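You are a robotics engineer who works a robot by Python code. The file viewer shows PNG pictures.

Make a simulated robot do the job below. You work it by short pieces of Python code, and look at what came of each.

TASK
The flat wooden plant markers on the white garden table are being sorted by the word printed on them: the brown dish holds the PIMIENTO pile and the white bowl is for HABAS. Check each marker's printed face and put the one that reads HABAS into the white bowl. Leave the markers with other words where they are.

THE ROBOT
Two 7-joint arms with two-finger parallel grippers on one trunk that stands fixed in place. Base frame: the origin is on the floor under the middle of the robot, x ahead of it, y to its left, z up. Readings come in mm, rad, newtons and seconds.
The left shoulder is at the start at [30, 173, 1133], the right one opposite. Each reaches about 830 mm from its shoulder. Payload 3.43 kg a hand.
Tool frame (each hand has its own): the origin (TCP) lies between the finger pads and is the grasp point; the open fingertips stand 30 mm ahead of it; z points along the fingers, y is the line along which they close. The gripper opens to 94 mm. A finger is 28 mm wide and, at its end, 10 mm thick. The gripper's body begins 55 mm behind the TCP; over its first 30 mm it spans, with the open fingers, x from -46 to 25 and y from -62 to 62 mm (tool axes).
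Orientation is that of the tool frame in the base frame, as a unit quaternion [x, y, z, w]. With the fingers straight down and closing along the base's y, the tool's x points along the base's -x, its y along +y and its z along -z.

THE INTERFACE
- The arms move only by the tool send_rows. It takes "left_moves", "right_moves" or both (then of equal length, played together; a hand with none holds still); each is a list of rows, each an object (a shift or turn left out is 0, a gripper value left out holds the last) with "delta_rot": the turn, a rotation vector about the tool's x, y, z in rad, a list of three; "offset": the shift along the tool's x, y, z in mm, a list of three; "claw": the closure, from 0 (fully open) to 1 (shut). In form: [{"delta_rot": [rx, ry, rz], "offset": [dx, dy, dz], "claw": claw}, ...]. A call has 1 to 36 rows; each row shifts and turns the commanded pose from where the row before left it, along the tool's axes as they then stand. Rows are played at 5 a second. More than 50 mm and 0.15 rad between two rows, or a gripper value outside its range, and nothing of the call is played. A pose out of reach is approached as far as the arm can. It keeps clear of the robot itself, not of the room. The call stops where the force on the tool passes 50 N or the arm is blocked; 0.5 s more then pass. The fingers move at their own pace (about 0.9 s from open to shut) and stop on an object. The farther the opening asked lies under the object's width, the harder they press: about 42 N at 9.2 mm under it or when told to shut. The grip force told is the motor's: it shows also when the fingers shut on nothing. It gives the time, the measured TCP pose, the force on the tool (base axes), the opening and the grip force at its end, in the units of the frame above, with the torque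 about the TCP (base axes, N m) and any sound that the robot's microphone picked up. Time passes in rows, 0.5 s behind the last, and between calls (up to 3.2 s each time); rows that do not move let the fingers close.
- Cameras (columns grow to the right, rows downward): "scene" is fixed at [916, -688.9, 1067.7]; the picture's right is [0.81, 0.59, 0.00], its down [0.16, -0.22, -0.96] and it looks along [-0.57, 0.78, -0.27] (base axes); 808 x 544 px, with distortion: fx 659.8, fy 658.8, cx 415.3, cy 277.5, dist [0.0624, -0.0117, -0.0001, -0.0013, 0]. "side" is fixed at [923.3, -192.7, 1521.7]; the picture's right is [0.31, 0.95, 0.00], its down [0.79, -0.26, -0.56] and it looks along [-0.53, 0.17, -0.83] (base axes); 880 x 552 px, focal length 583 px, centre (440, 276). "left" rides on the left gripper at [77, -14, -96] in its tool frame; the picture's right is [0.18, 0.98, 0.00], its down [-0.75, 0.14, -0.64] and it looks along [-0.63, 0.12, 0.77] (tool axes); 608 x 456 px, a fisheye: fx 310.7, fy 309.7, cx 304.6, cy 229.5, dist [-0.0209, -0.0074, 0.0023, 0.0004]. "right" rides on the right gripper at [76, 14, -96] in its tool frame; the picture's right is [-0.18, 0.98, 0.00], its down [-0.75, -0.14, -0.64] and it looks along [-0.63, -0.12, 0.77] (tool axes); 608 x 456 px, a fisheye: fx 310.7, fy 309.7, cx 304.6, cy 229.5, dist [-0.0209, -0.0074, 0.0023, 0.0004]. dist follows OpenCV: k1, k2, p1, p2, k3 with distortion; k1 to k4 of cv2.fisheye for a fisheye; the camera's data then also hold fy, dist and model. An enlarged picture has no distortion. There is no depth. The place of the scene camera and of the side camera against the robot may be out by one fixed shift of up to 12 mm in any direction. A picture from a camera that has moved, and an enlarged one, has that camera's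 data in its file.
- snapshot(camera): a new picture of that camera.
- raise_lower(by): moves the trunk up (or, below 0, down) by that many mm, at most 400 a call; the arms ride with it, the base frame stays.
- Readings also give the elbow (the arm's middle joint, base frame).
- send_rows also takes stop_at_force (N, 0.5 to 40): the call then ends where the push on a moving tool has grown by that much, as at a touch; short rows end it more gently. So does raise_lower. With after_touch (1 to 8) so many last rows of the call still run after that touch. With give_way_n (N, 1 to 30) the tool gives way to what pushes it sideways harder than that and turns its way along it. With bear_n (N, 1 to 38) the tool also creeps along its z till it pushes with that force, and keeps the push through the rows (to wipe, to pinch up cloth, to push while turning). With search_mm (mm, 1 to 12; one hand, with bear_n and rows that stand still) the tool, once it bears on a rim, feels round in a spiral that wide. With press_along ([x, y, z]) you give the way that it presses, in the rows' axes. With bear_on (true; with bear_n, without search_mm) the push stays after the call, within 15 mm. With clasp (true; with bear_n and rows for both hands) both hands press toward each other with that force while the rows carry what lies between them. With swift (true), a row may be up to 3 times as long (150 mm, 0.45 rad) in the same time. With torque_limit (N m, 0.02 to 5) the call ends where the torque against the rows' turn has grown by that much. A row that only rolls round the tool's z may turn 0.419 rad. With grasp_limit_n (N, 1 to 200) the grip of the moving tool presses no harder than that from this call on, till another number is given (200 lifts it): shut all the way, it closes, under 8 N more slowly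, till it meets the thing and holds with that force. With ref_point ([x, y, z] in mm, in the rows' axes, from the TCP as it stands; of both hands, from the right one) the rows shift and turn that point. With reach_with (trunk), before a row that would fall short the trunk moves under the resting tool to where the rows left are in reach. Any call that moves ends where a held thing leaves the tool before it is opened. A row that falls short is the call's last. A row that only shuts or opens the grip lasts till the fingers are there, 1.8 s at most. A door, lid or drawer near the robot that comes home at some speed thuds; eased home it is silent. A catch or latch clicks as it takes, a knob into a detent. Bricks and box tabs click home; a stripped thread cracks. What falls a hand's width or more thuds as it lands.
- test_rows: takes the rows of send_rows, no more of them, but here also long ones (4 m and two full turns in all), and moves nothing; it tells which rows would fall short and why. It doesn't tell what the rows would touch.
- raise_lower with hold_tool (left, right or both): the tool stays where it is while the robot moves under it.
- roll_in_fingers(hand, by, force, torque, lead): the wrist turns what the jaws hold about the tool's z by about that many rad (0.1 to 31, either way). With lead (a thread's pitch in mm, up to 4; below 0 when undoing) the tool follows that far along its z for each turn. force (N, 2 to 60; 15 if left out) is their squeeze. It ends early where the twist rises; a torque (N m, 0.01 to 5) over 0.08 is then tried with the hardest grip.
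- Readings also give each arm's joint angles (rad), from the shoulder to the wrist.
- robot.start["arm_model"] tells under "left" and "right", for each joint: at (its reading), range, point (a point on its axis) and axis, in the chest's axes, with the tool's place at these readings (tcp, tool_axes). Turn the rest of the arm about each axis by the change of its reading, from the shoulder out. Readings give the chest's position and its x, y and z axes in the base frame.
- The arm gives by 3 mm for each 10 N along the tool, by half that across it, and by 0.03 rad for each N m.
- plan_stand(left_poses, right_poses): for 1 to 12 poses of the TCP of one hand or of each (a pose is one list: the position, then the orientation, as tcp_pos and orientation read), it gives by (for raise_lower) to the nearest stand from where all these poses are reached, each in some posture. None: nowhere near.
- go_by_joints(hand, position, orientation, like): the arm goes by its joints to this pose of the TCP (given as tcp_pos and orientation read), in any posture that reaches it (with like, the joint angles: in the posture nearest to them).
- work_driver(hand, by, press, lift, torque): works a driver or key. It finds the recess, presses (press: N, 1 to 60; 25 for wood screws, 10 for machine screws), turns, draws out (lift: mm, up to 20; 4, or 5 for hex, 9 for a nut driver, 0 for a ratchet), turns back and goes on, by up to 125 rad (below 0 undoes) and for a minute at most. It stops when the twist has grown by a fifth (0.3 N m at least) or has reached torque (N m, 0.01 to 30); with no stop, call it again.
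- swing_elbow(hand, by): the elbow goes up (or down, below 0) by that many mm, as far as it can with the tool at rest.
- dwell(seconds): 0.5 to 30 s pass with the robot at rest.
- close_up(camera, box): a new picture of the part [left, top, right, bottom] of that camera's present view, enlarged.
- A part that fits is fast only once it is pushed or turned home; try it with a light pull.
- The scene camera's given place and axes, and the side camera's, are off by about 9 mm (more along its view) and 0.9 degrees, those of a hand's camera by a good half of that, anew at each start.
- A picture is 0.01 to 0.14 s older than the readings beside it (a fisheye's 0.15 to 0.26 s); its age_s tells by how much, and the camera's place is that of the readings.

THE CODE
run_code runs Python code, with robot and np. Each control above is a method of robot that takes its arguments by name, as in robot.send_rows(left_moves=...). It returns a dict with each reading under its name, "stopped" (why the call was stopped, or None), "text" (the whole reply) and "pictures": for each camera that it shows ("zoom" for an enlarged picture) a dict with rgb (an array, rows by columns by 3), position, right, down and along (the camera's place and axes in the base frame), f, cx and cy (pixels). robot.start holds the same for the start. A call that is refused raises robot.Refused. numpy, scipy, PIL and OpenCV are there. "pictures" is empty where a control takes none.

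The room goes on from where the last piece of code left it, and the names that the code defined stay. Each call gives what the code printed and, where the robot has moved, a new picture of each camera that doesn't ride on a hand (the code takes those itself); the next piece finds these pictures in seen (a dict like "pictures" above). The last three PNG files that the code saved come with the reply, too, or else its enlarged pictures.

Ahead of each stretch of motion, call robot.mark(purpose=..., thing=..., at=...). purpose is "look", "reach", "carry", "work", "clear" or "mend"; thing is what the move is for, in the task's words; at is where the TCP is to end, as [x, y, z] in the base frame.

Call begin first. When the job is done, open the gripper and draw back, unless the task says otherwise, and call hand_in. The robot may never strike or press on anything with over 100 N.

Request:
begin()

```text
The code runs in /workdir/runs/start0.
time_s: 0.0
left_tcp_pos: [509.2, 133.2, 984.5]
left_orientation: [0.0, 1.0, 0.0, 0.001]
left_wrist_force: [-0.5, 0.0, -0.6]
left_wrist_torque: [0.0, 0.01, -0.03]
left_gripper_width: 94.1
left_grasp_force: 0.0
left_joint angles: [-0.195, 0.731, -0.112, 1.595, -0.354, 0.888, 0.346]
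left_elbow: [267.7, 207.7, 1348.2]
right_tcp_pos: [453.8, -217.3, 1024.3]
right_orientation: [0.0, 1.0, 0.0, 0.0]
right_wrist_force: [0.2, -0.1, -0.2]
right_wrist_torque: [0.02, 0.01, 0.0]
right_gripper_width: 93.8
right_grasp_force: 0.0
right_joint angles: [-0.054, 0.464, -0.094, 1.819, -0.4, 0.888, 0.229]
right_elbow: [204.4, -262.7, 1389.6]
trunk travel left (down, up): [-250.0, 160.0]
chest position: [0.3, 0.4, 1132.7]
chest axes: [[1.0, 0.0, 0.0], [0.0, 1.0, 0.0], [0.0, 0.0, 1.0]]
at 0 s; pictures: scene, side
```

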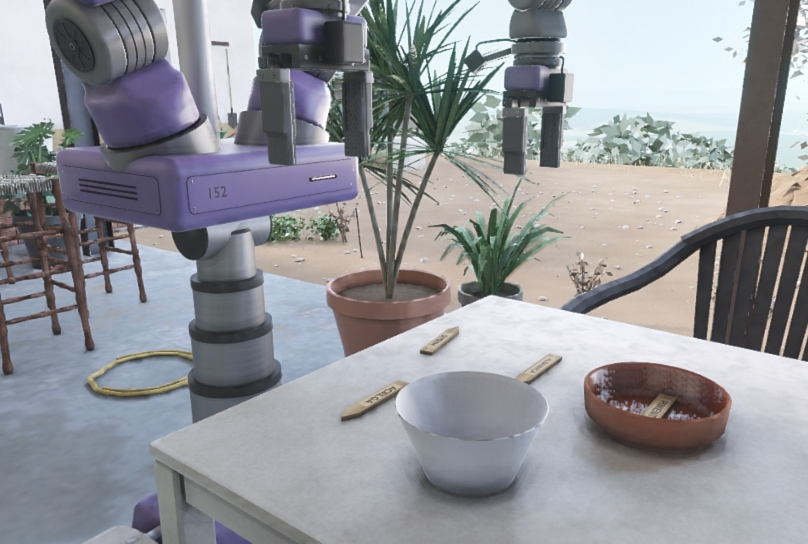

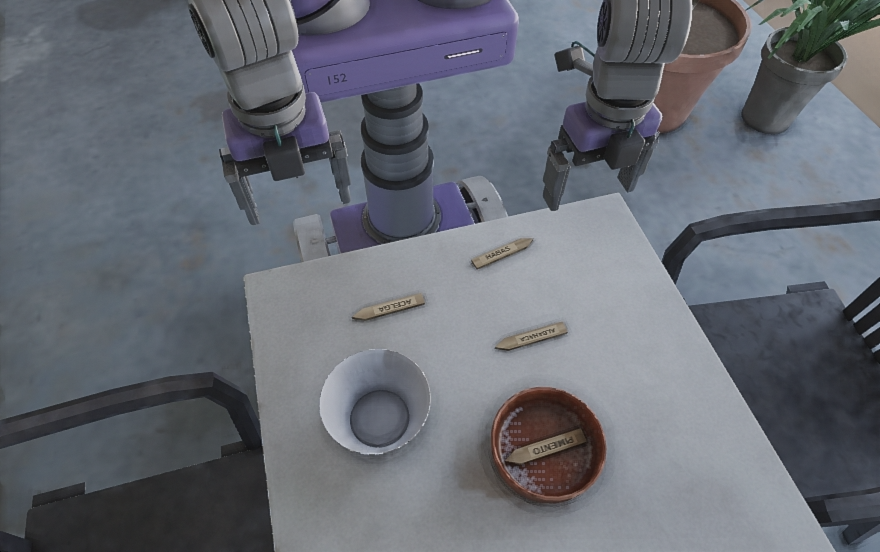

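```python
from PIL import Image
print(robot.start.keys())
for k,v in robot.start['pictures'].items():
    print(k,{a:b for a,b in v.items() if a!='rgb'})
Z={}
for n,box in dict(h=[455,220,550,285],a=[340,275,440,340],b=[485,305,580,370]).items():
    r=robot.close_up(camera='side',box=box)
    Z[n]=r['pictures']['zoom']
    print({a:b for a,b in Z[n].items() if a!='rgb'},Z[n]['rgb'].shape)
    Image.fromarray(Z[n]['rgb']).save(f'z_{n}.png')
```

```text
dict_keys(['stopped', 'text', 'time_s', 'left_tcp_pos', 'left_orientation', 'left_wrist_force', 'left_wrist_torque', 'left_gripper_width', 'left_grasp_force', 'left_joint angles', 'left_elbow', 'right_tcp_pos', 'right_orientation', 'right_wrist_force', 'right_wrist_torque', 'right_gripper_width', 'right_grasp_force', 'right_joint angles', 'right_elbow', 'trunk travel left (down, up)', 'chest position', 'chest axes', 'pictures', 'arm_model'])
scene {'position': array([ 916. , -688.9, 1067.7]), 'right': array([0.8051, 0.5932, 0.    ]), 'down': array([ 0.1603, -0.2175, -0.9628]), 'along': array([-0.5711,  0.7751, -0.2702]), 'f': 659.8, 'cx': 415.3, 'cy': 277.5, 'fy': 658.8, 'dist': array([ 0.0624, -0.0117, -0.0001, -0.0013,  0.    ]), 'model': 'radial', 'age_s': 0.077}
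right {'position': array([ 377.5, -203.3, 1121.2]), 'right': array([1.862e-01, 9.825e-01, 2.000e-04]), 'down': array([ 0.7531, -0.1429,  0.6421]), 'along': array([ 0.631 , -0.1193, -0.7667]), 'f': 310.7, 'cx': 304.6, 'cy': 229.5, 'fy': 309.7, 'dist': array([-0.0209, -0.0074,  0.0023,  0.0004]), 'model': 'fisheye', 'age_s': 0.239}
left {'position': array([ 430.6,  117.3, 1081. ]), 'right': array([-0.1835,  0.983 ,  0.001 ]), 'down': array([0.7529, 0.1399, 0.6431]), 'along': array([ 0.6321,  0.1188, -0.7658]), 'f': 310.7, 'cx': 304.6, 'cy': 229.5, 'fy': 309.7, 'dist': array([-0.0209, -0.0074,  0.0023,  0.0004]), 'model': 'fisheye', 'age_s': 0.173}
side {'position': array([ 923.3, -192.7, 1521.7]), 'right': array([0.3084, 0.9513, 0.    ]), 'down': array([ 0.7878, -0.2554, -0.5605]), 'along': array([-0.5331,  0.1728, -0.8282]), 'f': 582.7, 'cx': 440.0, 'cy': 276.0, 'age_s': 0.1}
{'position': array([ 923.3, -192.7, 1521.7]), 'right': array([0.3084, 0.9513, 0.    ]), 'down': array([ 0.7878, -0.2554, -0.5605]), 'along': array([-0.5331,  0.1728, -0.8282]), 'f': 4948.6, 'cx': -90.8, 'cy': 475.6, 'age_s': 0.1} (552, 880, 3)
{'position': array([ 923.3, -192.7, 1521.7]), 'right': array([0.3084, 0.9513, 0.    ]), 'down': array([ 0.7878, -0.2554, -0.5605]), 'along': array([-0.5331,  0.1728, -0.8282]), 'f': 4948.6, 'cx': 864.6, 'cy': 8.5, 'age_s': 0.1} (552, 880, 3)
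{'position': array([ 923.3, -192.7, 1521.7]), 'right': array([0.3084, 0.9513, 0.    ]), 'down': array([ 0.7878, -0.2554, -0.5605]), 'along': array([-0.5331,  0.1728, -0.8282]), 'f': 4948.6, 'cx': -345.5, 'cy': -246.3, 'age_s': 0.1} (552, 880, 3)
at 0 s; pictures: z_h.png, z_a.png, z_b.png
```

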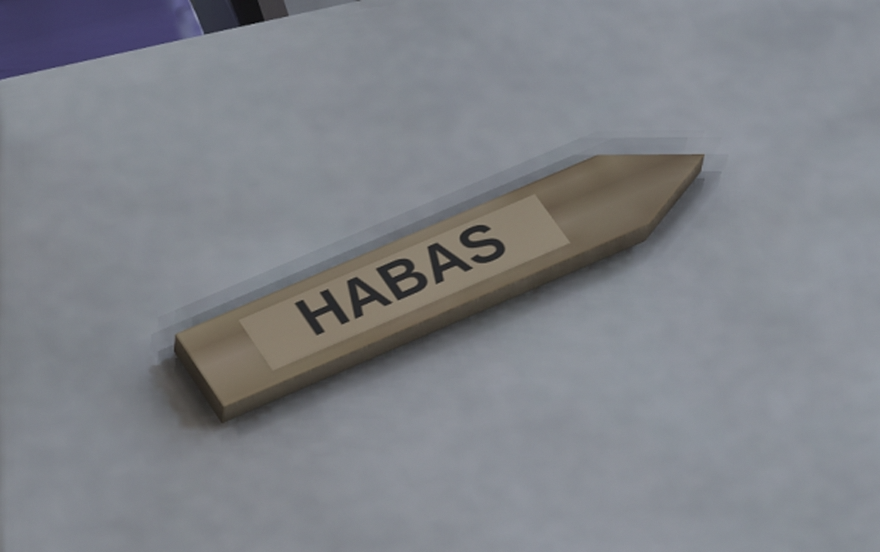

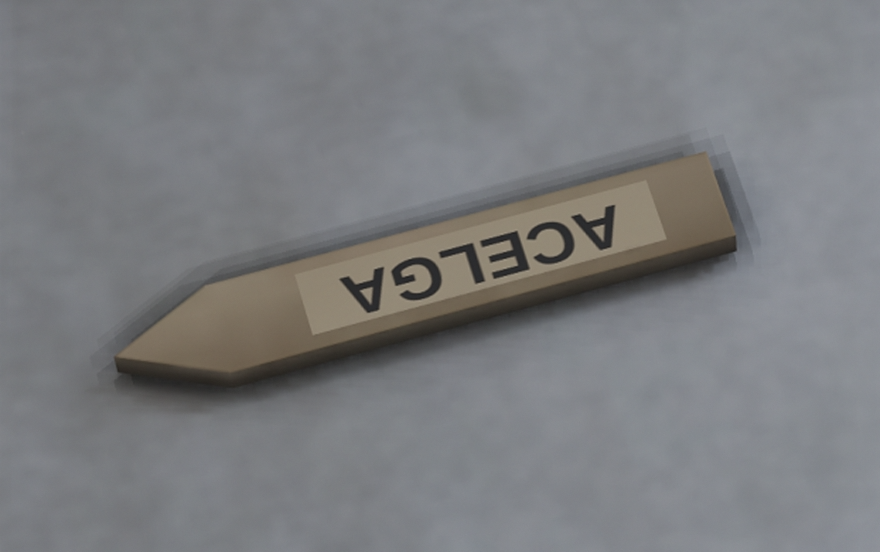

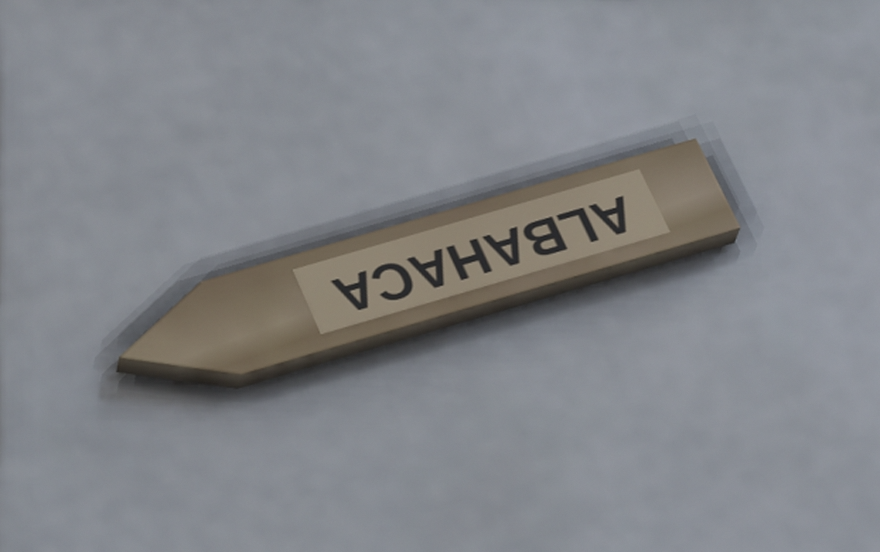

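```python
for n,box in dict(sh=[385,305,495,375],sb=[375,355,575,505]).items():
    r=robot.close_up(camera='scene',box=box)
    Z[n]=r['pictures']['zoom']
    print({a:b for a,b in Z[n].items() if a!='rgb'},Z[n]['rgb'].shape)
    Image.fromarray(Z[n]['rgb']).save(f'z_{n}.png')
P=robot.start['pictures']
Image.fromarray(np.hstack([P['left']['rgb'],P['right']['rgb']])).save('hands.png')
```

```text
{'position': array([ 916. , -688.9, 1067.7]), 'right': array([0.8051, 0.5932, 0.    ]), 'down': array([ 0.1603, -0.2175, -0.9628]), 'along': array([-0.5711,  0.7751, -0.2702]), 'f': 4848.4, 'cx': 222.7, 'cy': -186.9, 'age_s': 0.077} (545, 808, 3)
{'position': array([ 916. , -688.9, 1067.7]), 'right': array([0.8051, 0.5932, 0.    ]), 'down': array([ 0.1603, -0.2175, -0.9628]), 'along': array([-0.5711,  0.7751, -0.2702]), 'f': 2415.7, 'cx': 186.1, 'cy': -283.3, 'age_s': 0.077} (545, 808, 3)
at 0 s; pictures: z_sh.png, z_sb.png, hands.png
```

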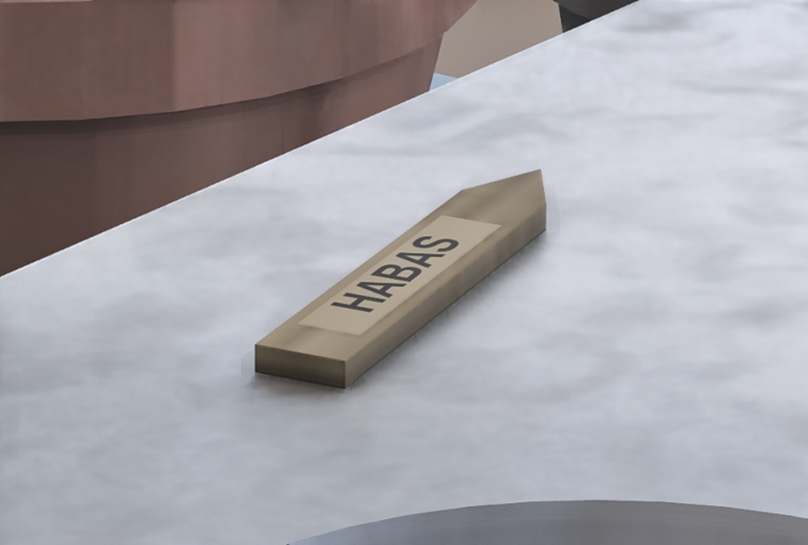

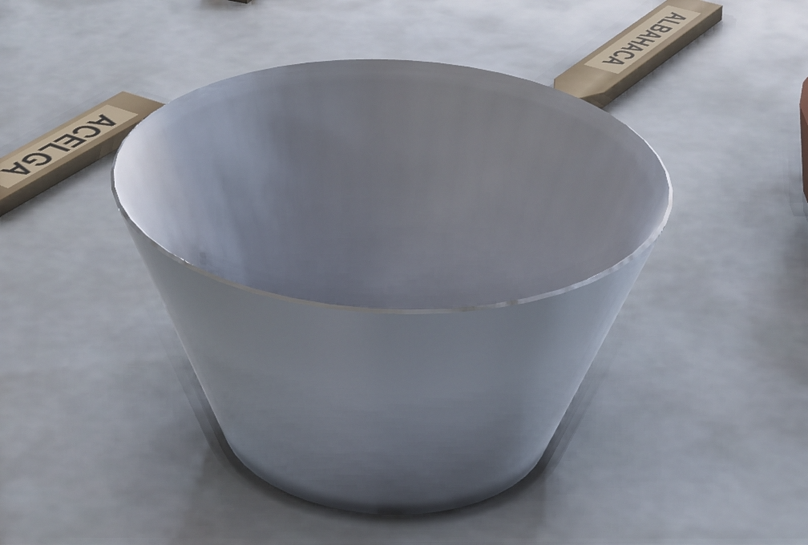

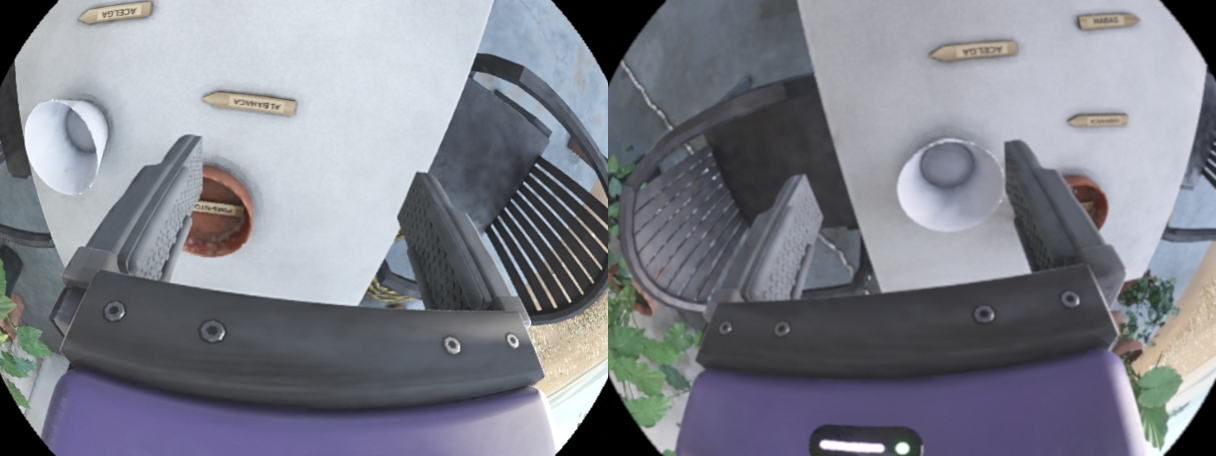

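```python
import cv2
def ray(c,uv):
    u,v=uv
    fy=c.get('fy',c['f'])
    if 'dist' in c and c.get('dist') is not None:
        K=np.array([[c['f'],0,c['cx']],[0,fy,c['cy']],[0,0,1]])
        p=np.array([[[u,v]]],float)
        if c['model']=='fisheye': x,y=cv2.fisheye.undistortPoints(p,K,np.array(c['dist'],float)).ravel()
        else: x,y=cv2.undistortPoints(p,K,np.array(c['dist'],float)).ravel()
    else:
        x,y=(u-c['cx'])/c['f'],(v-c['cy'])/fy
    d=c['right']*x+c['down']*y+c['along']
    return np.array(c['position'],float),d/np.linalg.norm(d)
def tri(obs):
    A=np.zeros((3,3));b=np.zeros(3);R=[ray(c,uv) for c,uv in obs]
    for o,d in R:
        M=np.eye(3)-np.outer(d,d);A+=M;b+=M@o
    p=np.linalg.solve(A,b)
    return p,[float(np.linalg.norm(np.cross(p-o,d))) for o,d in R]
def onz(c,uv,z):
    o,d=ray(c,uv);return o+d*(z-o[2])/d[2]
np.set_printoptions(precision=1,suppress=True)
hs=[(176,336),(224,406),(704,155),(598,155),(645,227)]
ss=[(255,345),(346,361),(541,169),(462,190),(546,207)]
for a,b in zip(hs,ss): print(tri([(Z['h'],a),(Z['sh'],b)]))
print('bottom',tri([(Z['h'],(224,421)),(Z['sh'],(346,388))]))
for n,cam,box in [('rh','right',[455,0,545,60]),('rb','right',[275,120,415,245]),('wb','side',[305,335,445,470])]:
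    r=robot.close_up(camera=cam,box=box)
    Z[n]=r['pictures']['zoom']
    print({a:b for a,b in Z[n].items() if a!='rgb'},Z[n]['rgb'].shape)
    Image.fromarray(Z[n]['rgb']).save(f'z_{n}.png')
```

```text
(array([384.4,  40.3, 705.4]), [2.1640450771877884, 2.1640450771879394])
(array([404. ,  43.5, 705.7]), [2.3251621834727176, 2.3251621834727625])
(array([374.8, 160.3, 705.6]), [2.181267649519776, 2.1812676495198304])
(array([367.8, 139.4, 705.3]), [2.2013572441393654, 2.2013572441392264])
(array([388.1, 141.5, 705.2]), [2.204781359304928, 2.204781359305064])
bottom (array([403.7,  44. , 699.7]), [2.3522020631300538, 2.352202063130165])
{'position': array([ 377.5, -203.3, 1121.2]), 'right': array([0.2, 1. , 0. ]), 'down': array([ 0.8, -0.1,  0.6]), 'along': array([ 0.6, -0.1, -0.8]), 'f': 727.8, 'cx': -440.7, 'cy': 1055.0, 'age_s': 0.239} (608, 608, 3)
{'position': array([ 377.5, -203.3, 1121.2]), 'right': array([0.2, 1. , 0. ]), 'down': array([ 0.8, -0.1,  0.6]), 'along': array([ 0.6, -0.1, -0.8]), 'f': 1238.3, 'cx': 123.8, 'cy': 512.4, 'age_s': 0.239} (608, 608, 3)
{'position': array([ 923.3, -192.7, 1521.7]), 'right': array([0.3, 1. , 0. ]), 'down': array([ 0.8, -0.3, -0.6]), 'along': array([-0.5,  0.2, -0.8]), 'f': 2382.7, 'cx': 705.8, 'cy': -241.2, 'age_s': 0.1} (552, 880, 3)
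at 0 s; pictures: z_rh.png, z_rb.png, z_wb.png
```

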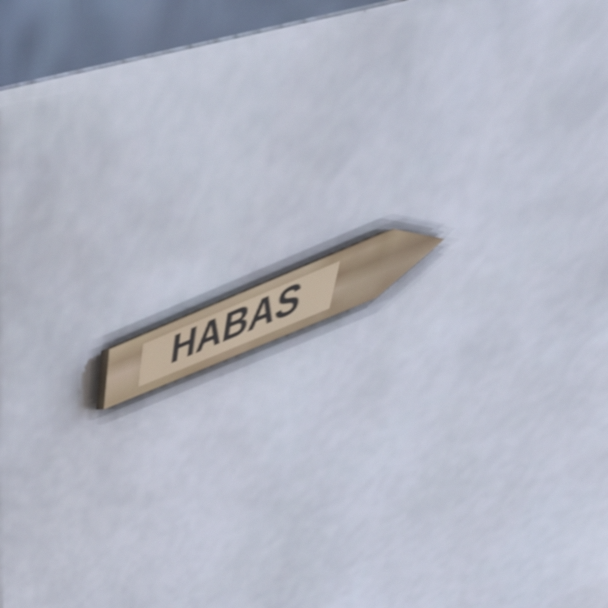

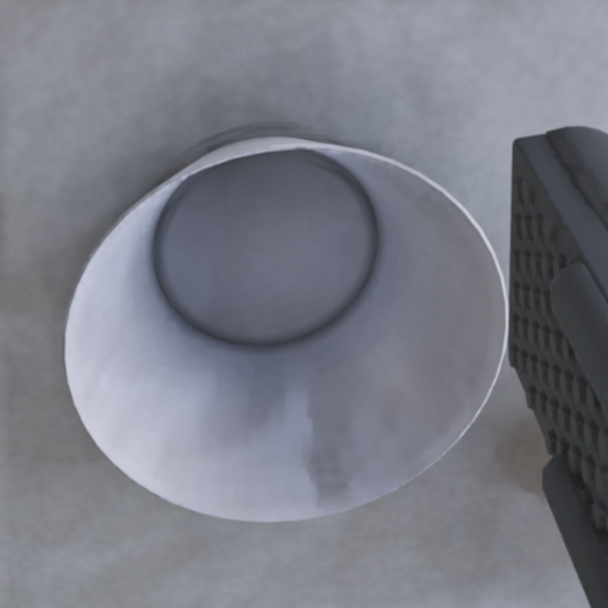

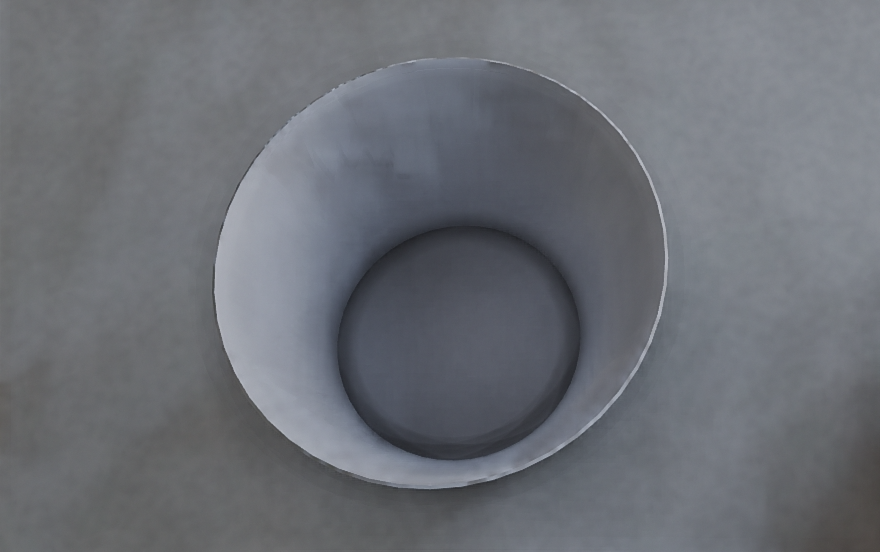

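```python
from scipy.optimize import least_squares
rs=[(108,349),(104,408),(443,240),(391,230),(371,301)]
for a,b,c in zip(hs,ss,rs):
    print(tri([(Z['h'],a),(Z['sh'],b),(Z['rh'],c)]), tri([(Z['sh'],b),(Z['rh'],c)])[0],tri([(Z['h'],a),(Z['rh'],c)])[0])
rim={'wb':[(214,285),(450,57),(668,260),(430,489),(290,120),(600,112),(607,412),(275,428)],
'sb':[(112,180),(370,59),(673,192),(410,313),(200,274),(600,275),(555,88),(170,101)],
'rb':[(65,345),(509,315),(270,521),(290,143),(440,188),(130,478),(450,449)]}
def fit(d,z0,zfix=None):
    def res(p):
        z=p[2] if zfix is None else zfix
        return [np.linalg.norm(onz(Z[k],uv,z)[:2]-p[:2])-p[3] for k in d for uv in d[k]]
    s=least_squares(res,[560,-130,z0,70]);return s.x,np.abs(s.fun).max()
print(fit(rim,780))
for k in rim:
    for z in (775,785): print(k,z,fit({k:rim[k]},z,z))
fl={'wb':[(338,345),(460,226),(580,340),(455,459),(375,260),(545,260)],'rb':[(155,255),(378,240),(260,346),(190,315),(345,310)]}
print(fit(fl,705))
for k in fl: print(k,fit({k:fl[k]},705,705))
print(fit({'sb':[(232,450),(390,516),(543,455),(290,497),(490,497)]},700,700))
print(robot.start['arm_model'])
```

```text
(array([388.9,  32.5, 707.5]), [7.327661045199256, 2.838583538425343, 8.383473733362937]) [392.4  25.9 709. ] [387.4  32.  706.3]
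(array([408.2,  36. , 707.6]), [7.237234599768666, 3.018690817170734, 8.302742287321394]) [411.5  29.6 708.9] [406.6  35.3 706.6]
(array([379.6, 152.2, 706.8]), [7.7252153240406285, 2.437939009867038, 8.890276326625937]) [383.9 143.1 709.2] [378.  152.6 704.3]
(array([373. , 131.1, 706.9]), [7.912523712640857, 2.444861216972606, 9.018287122330616]) [377.3 122.1 709.2] [371.4 131.4 704.5]
(array([393. , 133.3, 706.7]), [7.760029680196125, 2.454177833461973, 8.845140145064498]) [397.  124.7 708.8] [391.5 133.5 704.6]
(array([ 608.1, -185.6,  776.4,   73.7]), np.float64(8.786694856730236))
wb 775 (array([ 606.9, -182.1,  775. ,   75.1]), np.float64(0.5197323515430554))
wb 785 (array([ 611.1, -182.2,  785. ,   74.1]), np.float64(0.5127515146277517))
sb 775 (array([ 609.2, -180.8,  744.8,   74.6]), np.float64(1.0473988264987213))
sb 785 (array([ 619.7, -198.1,  781.2,   72. ]), np.float64(1.01160813391175))
rb 775 (array([ 605.5, -192.5,  775. ,   72.4]), np.float64(0.517782444509038))
rb 785 (array([ 598.9, -192.9,  904.2,   70.3]), np.float64(0.5028285094774816))
(array([ 605.3, -187.2,  699. ,   43.5]), np.float64(6.149319920603993))
wb (array([ 607.3, -182.9,  697.9,   42.9]), np.float64(0.7318695206254162))
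rb (array([ 604.6, -191.8,  705. ,   41.1]), np.float64(1.5322298234435223))
(array([ 609.7, -181.5,  700.4,   44.7]), np.float64(0.5824064577277213))
{'left': {'at': [-0.19635, 0.73077, -0.11222, 1.59541, -0.35483, 0.88837, 0.34558], 'range': [[-2.25147, 2.25147], [-1.46608, 2.05949], [-2.56563, 2.56563], [0.03491, 2.56563], [-2.86234, 2.86234], [-2.00713, 2.00713], [-3.00197, 3.00197]], 'point': [[30.0, 119.2, -148.5], [30.0, 173.4, 0.0], [93.3, 186.3, 72.0], [267.6, 207.1, 218.2], [361.1, 186.6, 184.1], [509.1, 133.3, 56.8], [509.2, 133.3, -13.2]], 'axis': [[0.0, 0.3429, 0.9394], [0.195, 0.9213, -0.3363], [-0.6547, -0.133, -0.7441], [0.112, 0.9565, -0.2695], [-0.7312, 0.263, 0.6294], [0.3388, 0.9409, 0.0005], [-0.0017, 0.0, 1.0]], 'slides': [False, False, False, False, False, False, False], 'tcp': [509.4, 133.3, -148.2], 'tool_axes': [[-1.0, 0.0, -0.0017], [0.0, 1.0, 0.0], [0.0017, 0.0, -1.0]]}, 'right': {'at': [-0.05445, 0.46461, -0.0946, 1.81933, -0.40055, 0.88907, 0.22916], 'range': [[-2.25147, 2.25147], [-1.46608, 2.05949], [-2.56563, 2.56563], [0.03491, 2.56563], [-2.86234, 2.86234], [-2.00713, 2.00713], [-3.00197, 3.00197]], 'point': [[30.0, -119.2, -148.5], [30.0, -173.4, 0.0], [73.3, -200.9, 82.0], [206.0, -261.0, 258.0], [301.2, -253.0, 223.4], [454.2, -217.3, 95.9], [454.2, -217.3, 25.9]], 'axis': [[0.0, 0.3429, -0.9394], [-0.0544, 0.938, 0.3424], [0.4475, -0.2836, 0.8482], [0.0302, 0.9526, 0.3027], [0.7563, 0.1762, -0.6301], [-0.227, 0.9739, -0.0001], [0.0001, -0.0001, -1.0]], 'slides': [False, False, False, False, False, False, False], 'tcp': [454.3, -217.4, -109.1], 'tool_axes': [[-1.0, 0.0001, -0.0001], [0.0001, 1.0, -0.0001], [0.0001, -0.0001, -1.0]]}}
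at 0 s; pictures: none, as the robot has not moved
```

```python
from scipy.spatial.transform import Rotation as Rot, Slerp
from scipy.interpolate import CubicSpline
R0=Rot.from_quat([0,1,0,0])
def ori(yaw,tilt=0):
    # tilt>0: fingers lean away from the hand camera (toward the tool's -x)
    return Rot.from_euler('z',yaw,degrees=True)*R0*Rot.from_euler('y',-tilt,degrees=True)
def rows_from(p,R,poses,claws=None):
    rows=[];p=np.array(p,float)
    for i,(q,S) in enumerate(poses):
        r={'offset':[float(x) for x in R.inv().apply(np.array(q)-p)],'delta_rot':[float(x) for x in (R.inv()*S).as_rotvec()]}
        if claws is not None: r['claw']=float(claws[i])
        rows.append(r);p=np.array(q,float);R=S
    return rows
def ease(n): 
    t=np.arange(1,n+1)/n
    return 0.5-0.5*np.cos(np.pi*t)
def bez(C,s):
    C=[np.array(c,float) for c in C]
    while len(C)>1: C=[a*(1-s)+b*s for a,b in zip(C[:-1],C[1:])]
    return C[0]
def mx(rows): return max(np.linalg.norm(r['offset']) for r in rows),max(np.linalg.norm(r['delta_rot']) for r in rows)
p0=np.array(robot.start['right_tcp_pos']);Rs=Rot.from_quat(robot.start['right_orientation'])
pre=np.array([390,84,772.])
S=ease(20)
poses=[(bez([p0,[420,-100,880],[392,55,810],pre],s),ori(99.3*s)) for s in S]
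rows=rows_from(p0,Rs,poses,[0.45*s for s in S])
print(mx(rows), ori(0,25).apply([0,0,1]))
print(robot.test_rows(right_moves=rows)['text'])
print(robot.plan_stand(right_poses=[[389,90,730,*ori(99.3).as_quat()],[595,-186,757,*ori(10,25).as_quat()],[595,-186,860,*ori(10,25).as_quat()]])['text'])
```

```text
(np.float64(35.70846626644292), np.float64(0.13555922015990818)) [ 0.4  0.  -0.9]
every row is in reach
by: -100.0
at 0 s; pictures: scene, side
```

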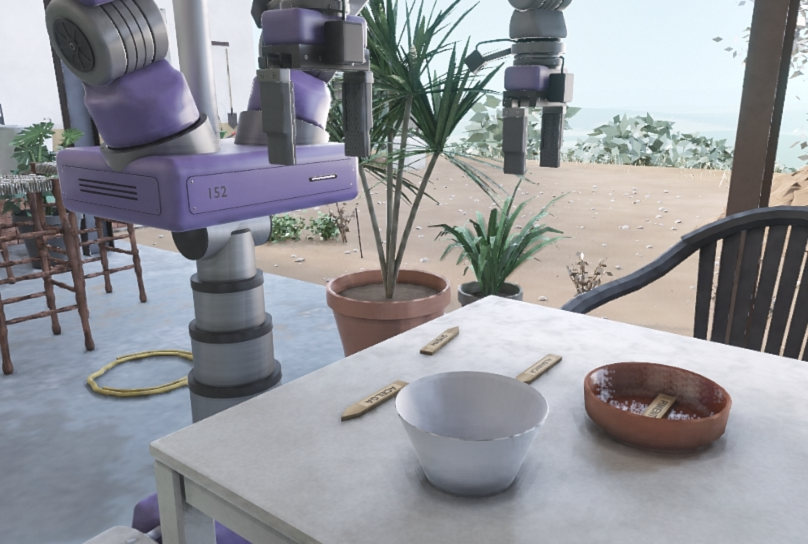

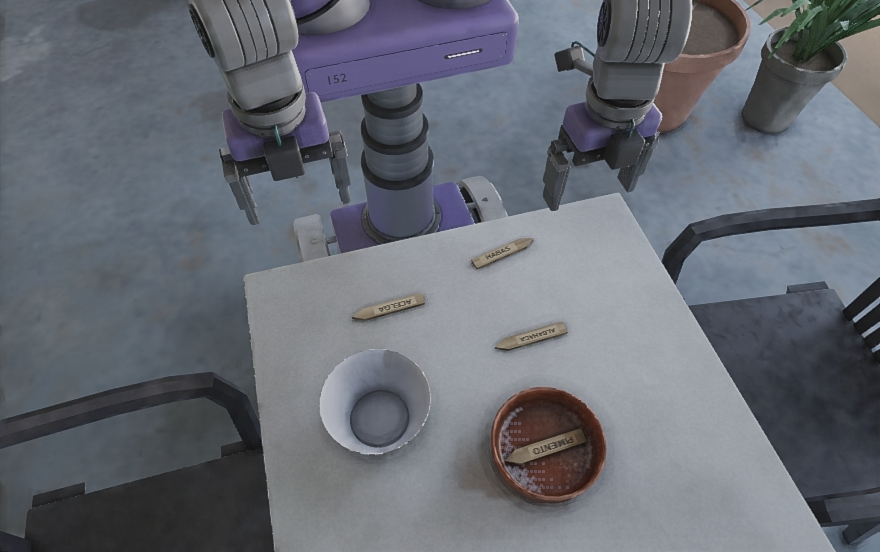

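```python
for name,pp in dict(g=[389,90,730,*ori(99.3).as_quat()],b=[595,-186,757,*ori(10,25).as_quat()],b2=[595,-186,860,*ori(10,25).as_quat()]).items():
    print(name,robot.plan_stand(right_poses=[pp])['text'].split('\n')[0])
def tst(wps):
    r=rows_from(p0,Rs,[(np.array(w[0],float),w[1]) for w in wps])
    print(robot.test_rows(right_moves=r)['text'])
base=[([420,-80,880],ori(50)),(pre,ori(99.3)),([389,90,728],ori(99.3))]
tst(base)
tst(base+[([395,70,780],ori(99.3)),([500,-80,850],ori(55,12)),([590,-186,850],ori(10,25)),([595,-186,752],ori(10,25))])
```

```text
g by: 0.0
b by: -100.0
b2 by: 0.0
every row is in reach
every row is in reach
at 0 s; pictures: scene, side
```

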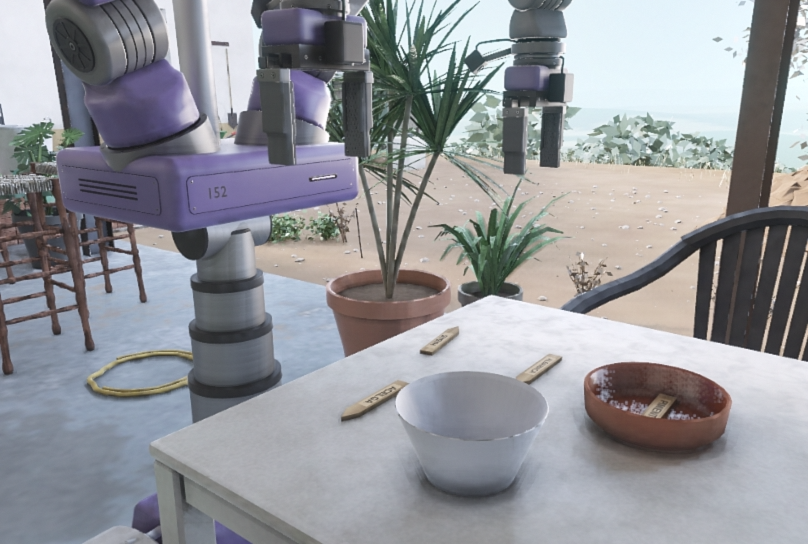

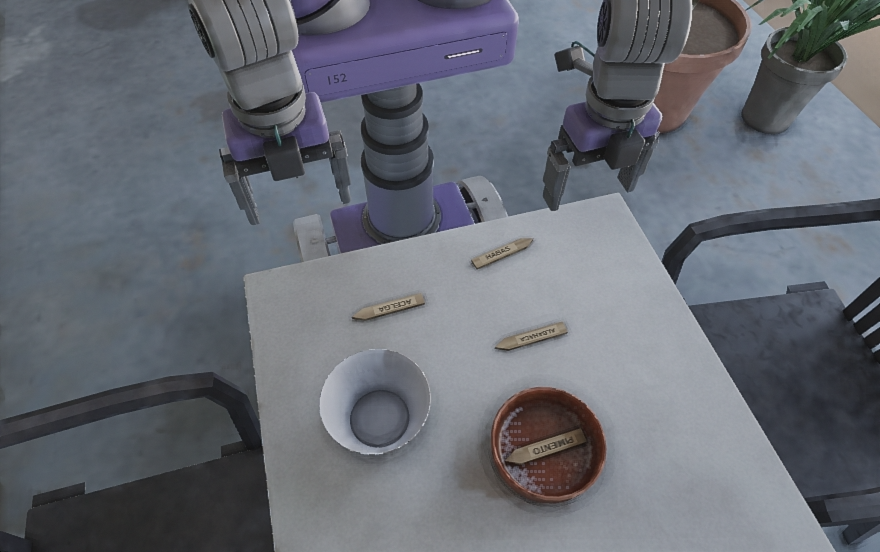

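```python
robot.mark(purpose='reach',thing='HABAS marker',at=[389,90,731])
r=robot.send_rows(right_moves=rows)
print(r['text'])
last=r
cp,cR=poses[-1]
s=robot.snapshot(camera='right');C1=s['pictures']['right']
Image.fromarray(C1['rgb']).resize((1216,912),Image.LANCZOS).save('c1.png')
print({a:b for a,b in C1.items() if a!='rgb'})
```

```text
time_s: 4.7
left_tcp_pos: [509.2, 133.2, 984.5]
left_orientation: [0.0, 1.0, 0.0, 0.001]
left_wrist_force: [0.1, -0.8, 0.1]
left_wrist_torque: [-0.02, -0.01, -0.01]
left_gripper_width: 94.1
left_grasp_force: 0.1
left_joint angles: [-0.195, 0.731, -0.112, 1.595, -0.354, 0.888, 0.346]
left_elbow: [267.7, 207.7, 1348.2]
right_tcp_pos: [389.8, 83.1, 772.4]
right_orientation: [0.763, -0.646, -0.001, 0.0]
right_wrist_force: [0.5, 0.2, 0.5]
right_wrist_torque: [0.0, -0.01, -0.02]
right_gripper_width: 52.2
right_grasp_force: 0.0
right_joint angles: [-0.38, 1.307, 0.12, 1.667, -0.97, 0.534, -0.384]
right_elbow: [326.3, -74.8, 1221.0]
right joints allow a turn about the tool's z of: [4.887, -2.793]
trunk travel left (down, up): [-250.0, 160.0]
chest position: [0.3, 0.4, 1132.7]
chest axes: [[1.0, 0.0, 0.0], [0.0, 1.0, 0.0], [0.0, 0.0, 1.0]]
{'position': array([389.9,   6. , 868.6]), 'right': array([-1.,  0.,  0.]), 'down': array([0. , 0.8, 0.6]), 'along': array([ 0. ,  0.6, -0.8]), 'f': 310.7, 'cx': 304.6, 'cy': 229.5, 'fy': 309.7, 'dist': array([-0., -0.,  0.,  0.]), 'model': 'fisheye', 'age_s': 0.25}
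at 5 s; pictures: scene, side, c1.png
```

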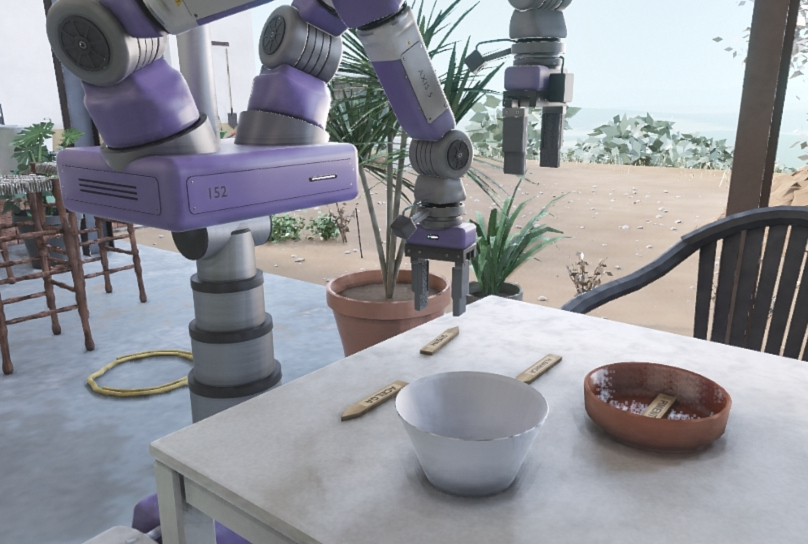

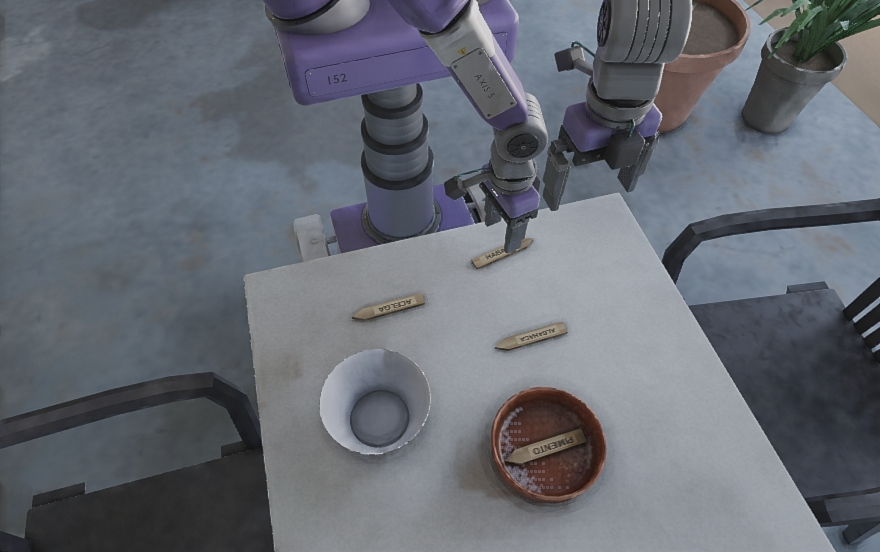

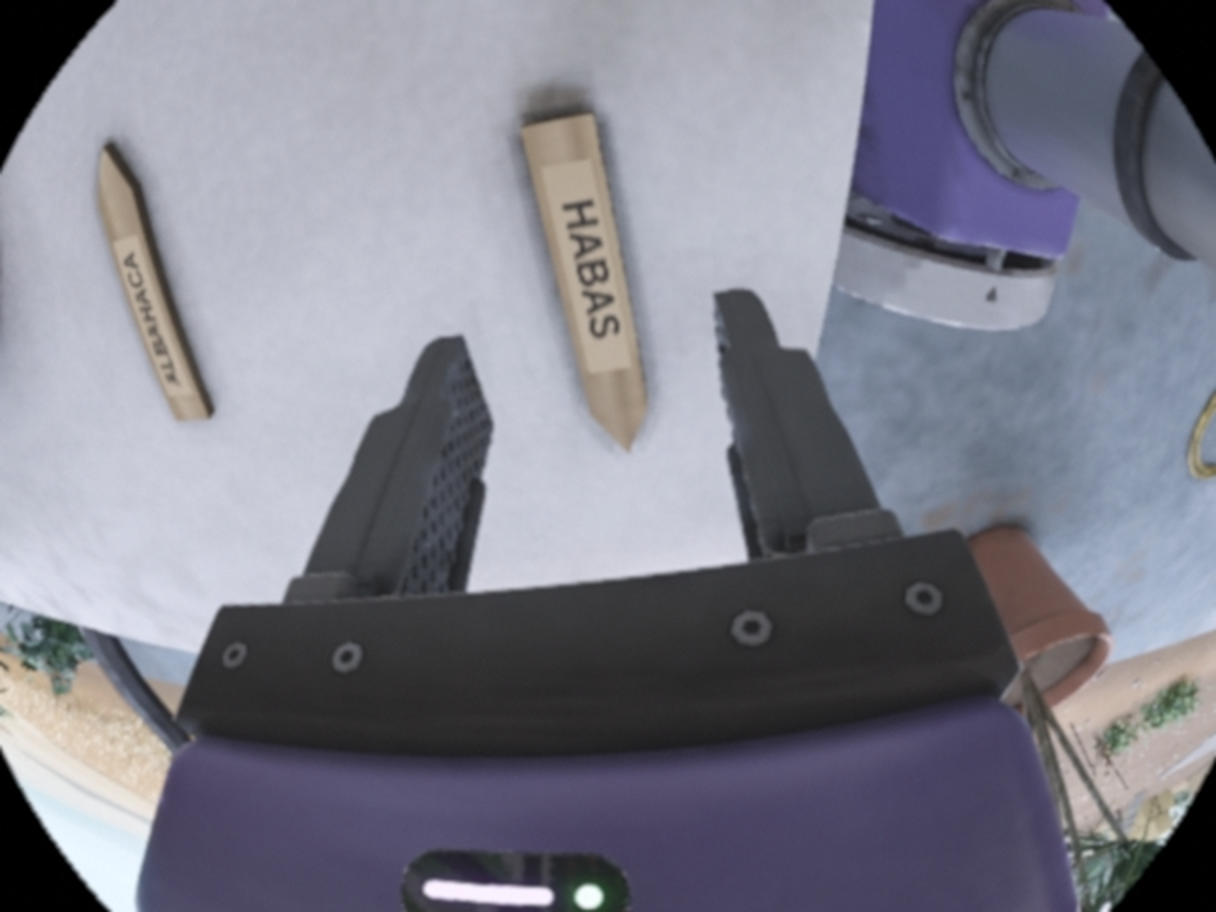

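```python
cs=[(593/2,114/2),(523/2,127/2),(628/2,451/2),(647/2,408/2),(591/2,412/2)]
for a,b,c,d in zip(hs,ss,rs,cs):
    print(tri([(Z['rh'],c),(C1,d)]), onz(C1,d,706), tri([(Z['h'],a),(Z['sh'],b),(Z['rh'],c),(C1,d)])[0])
def proj(c,p):
    v=np.array(p,float)-c['position'];x=np.array([v@c['right'],v@c['down'],v@c['along']])
    K=np.array([[c['f'],0,c['cx']],[0,c.get('fy',c['f']),c['cy']],[0,0,1]])
    if c.get('model')=='fisheye': return cv2.fisheye.projectPoints(x.reshape(1,1,3),np.zeros(3),np.zeros(3),K,np.array(c['dist'],float))[0].ravel()
    return cv2.projectPoints(x.reshape(1,1,3),np.zeros(3),np.zeros(3),K,np.array(c.get('dist',np.zeros(5)),float))[0].ravel()
tp=np.array(last['right_tcp_pos']);tR=Rot.from_quat(last['right_orientation'])
for x in (14,-14):
  for y in (-26.1,26.1): print(x,y,2*proj(C1,tp+tR.apply([x,y,30])))
for n,cam,box in [('f1','scene',[385,270,505,360]),('f2','side',[455,195,555,275])]:
    r=robot.close_up(camera=cam,box=box)
    Z[n]=r['pictures']['zoom']
    im=Z[n]['rgb'].copy()
    for x in (14,-14):
        for y in (-26.1,26.1):
            u=proj(Z[n],tp+tR.apply([x,y,30]));cv2.circle(im,(int(u[0]),int(u[1])),3,(255,0,0),-1);print(n,x,y,u)
    Image.fromarray(im).save(f'z_{n}.png')
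```

```text
(array([392.2,  30.1, 694.5]), [2.201539033999048, 2.201539033999034]) [394.1  28.5 706. ] [391.2  30.  709.9]
(array([411.3,  32. , 698.5]), [1.897572425823799, 1.8975724258236732]) [412.1  31.2 706. ] [409.9  33.3 709.8]
(array([382.6, 228.7, 599. ]), [1.3187567883686295, 1.318756788368611]) [385.7 139.3 706. ] [382.2 147.9 707.4]
(array([375.4, 158.8, 655.2]), [1.4011665347166935, 1.4011665347166988]) [379.6 121.5 706. ] [375.8 127.1 708.2]
(array([395.6, 115.9, 715.2]), [1.5693621745944066, 1.5693621745944195]) [397.6 122.8 706. ] [395.1 129.4 707.6]
14 -26.1 [493.6 334.1]
14 26.1 [718.3 297. ]
-14 -26.1 [524.4 427.8]
-14 26.1 [728.1 397.6]
f1 14 -26.1 [436.6 325.3]
f1 14 26.1 [243.3 292.8]
f1 -14 -26.1 [482.6 291.1]
f1 -14 26.1 [292.8 260.1]
f2 14 -26.1 [399.3 435.8]
f2 14 26.1 [290.6 282.6]
f2 -14 -26.1 [499.5 392.2]
f2 -14 26.1 [388.9 241.2]
at 5 s; pictures: z_f1.png, z_f2.png
```

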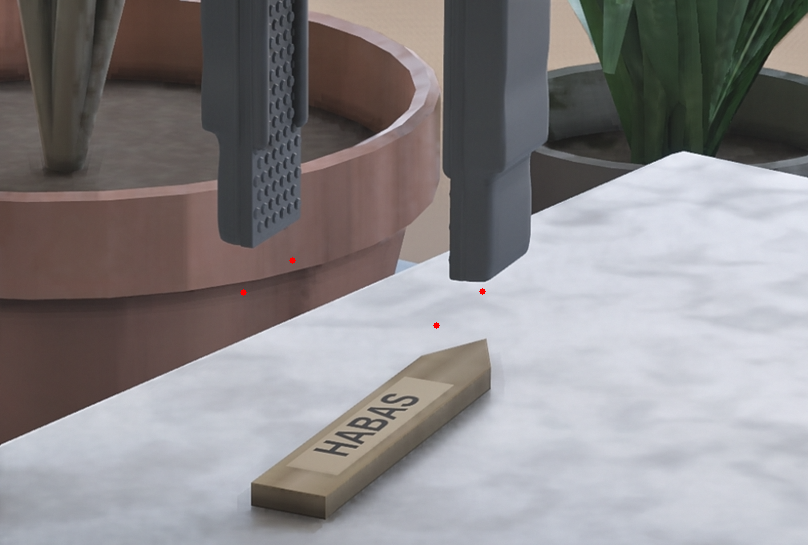

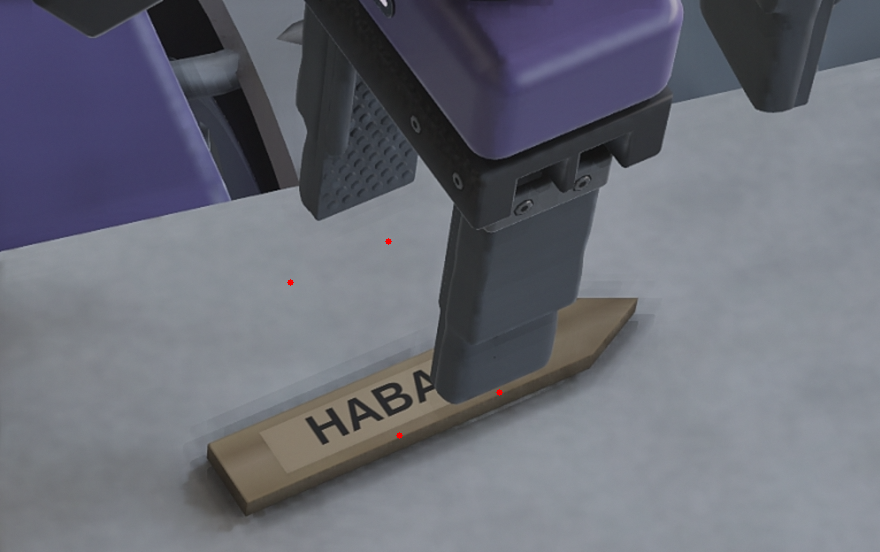

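```python
D=[]
for x,a,b in [(14,(253,247),(319,220)),(-14,(300,216),(414,180))]:
    p,e=tri([(Z['f1'],a),(Z['f2'],b)]);t=tp+tR.apply([x,26.1,30]);print(p,e,t,t-p);D.append(t-p)
D=np.mean(D,0)
M=np.array([tri([(Z['h'],a),(Z['sh'],b)])[0]+D for a,b in zip(hs,ss)]);print(M)
for z in (700,697,694):
    Q=np.array([onz(C1,d,z) for d in cs]);e=(Q[0]+Q[1])/2;print(z,e,Q[2],np.linalg.norm(Q[2]-e),np.linalg.norm(Q[0]-Q[1]),np.degrees(np.arctan2(*((Q[3]+Q[4])/2-e)[1::-1])))
# the hand camera against the fingertips
for nm,uv,pt in [('far',(462/2,336/2),[14,-26.1,30]),('near',(715/2,294/2),[14,26.1,30]),('far2',(492/2,425/2),[-14,-26.1,30])]:
    t=tp+tR.apply(pt);print(nm,t-onz(C1,uv,t[2]))
```

```text
[358.9  76.1 750.9] [2.1771127387236815, 2.177112738723613] [366.3  65.  742.4] [  7.4 -11.   -8.5]
[354.4 102.7 751.2] [2.1435655019771787, 2.143565501977328] [361.7  92.6 742.5] [  7.3 -10.1  -8.7]
[[391.7  29.7 696.7]
 [411.4  33.  697.1]
 [382.1 149.7 696.9]
 [375.2 128.9 696.7]
 [395.5 130.9 696.6]]
700 [403.6  30.7 700. ] [385.6 144.2 700. ] 114.92657126671456 18.841289170621828 98.93507657055865
697 [403.9  31.2 697. ] [385.5 146.7 697. ] 116.9715280508198 19.1765434263269 98.93507657055866
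694 [404.1  31.6 694. ] [385.4 149.2 694. ] 119.01648483492504 19.511797682031922 98.93507657055864
far [-7.6 -0.1  0. ]
near [-0.8  0.7  0. ]
far2 [-8.3  1.1  0. ]
at 5 s; pictures: none, as the robot has not moved
```

```python
g=np.array([390,87.5,722.0])
robot.mark(purpose='reach',thing='HABAS marker',at=list(g))
S=np.array([0.12,0.32,0.55,0.75,0.88,0.96,1.0])
poses=[(np.array([*(cp[:2]+(g[:2]-cp[:2])*min(1,s*1.5)),cp[2]+(g[2]-cp[2])*s]),cR) for s in S]
r=robot.send_rows(right_moves=rows_from(cp,cR,poses,[0.45+0.1*s for s in S]),stop_at_force=4)
print(r['stopped'],r['right_tcp_pos'],r['right_wrist_force'],r['right_gripper_width'])
last=r
if r['stopped'] is None:
    cp=g
    r=robot.send_rows(right_moves=[{'claw':1.0}],grasp_limit_n=20)
    print(r['text']);last=r
s=robot.snapshot(camera='right');C2=s['pictures']['right']
Image.fromarray(C2['rgb']).resize((1216,912),Image.LANCZOS).save('c2.png')
Z['g']=robot.close_up(camera='scene',box=[385,290,505,370])['pictures']['zoom'];Image.fromarray(Z['g']['rgb']).save('g.png')
```

```text
None [389.6, 88.1, 720.7] [-0.2, -0.2, 0.1] 43.0
time_s: 9.4
left_tcp_pos: [509.2, 133.2, 984.5]
left_orientation: [0.0, 1.0, 0.0, 0.001]
left_wrist_force: [0.4, -0.9, -1.0]
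left_mean force: [0.06, 0.22, 0.16]
left_wrist_torque: [0.04, 0.03, -0.01]
left_gripper_width: 94.1
left_grasp_force: 0.1
left_joint angles: [-0.197, 0.731, -0.112, 1.595, -0.354, 0.888, 0.346]
left_elbow: [267.7, 207.7, 1348.2]
right_tcp_pos: [389.5, 88.2, 720.6]
right_orientation: [0.763, -0.647, -0.001, 0.001]
right_wrist_force: [-0.7, 1.0, 0.7]
right_mean force: [0.1, -0.05, 0.07]
right_wrist_torque: [-0.01, -0.01, 0.01]
right_gripper_width: 18.8
right_grasp_force: 20.1
right_joint angles: [-0.38, 1.449, 0.084, 1.557, -0.991, 0.489, -0.375]
right_elbow: [329.4, -57.2, 1179.8]
right joints allow a turn about the tool's z of: [4.887, -2.793]
trunk travel left (down, up): [-250.0, 160.0]
chest position: [0.3, 0.4, 1132.7]
chest axes: [[1.0, 0.0, 0.0], [0.0, 1.0, 0.0], [0.0, 0.0, 1.0]]
at 9 s; pictures: scene, side, c2.png, g.png
```

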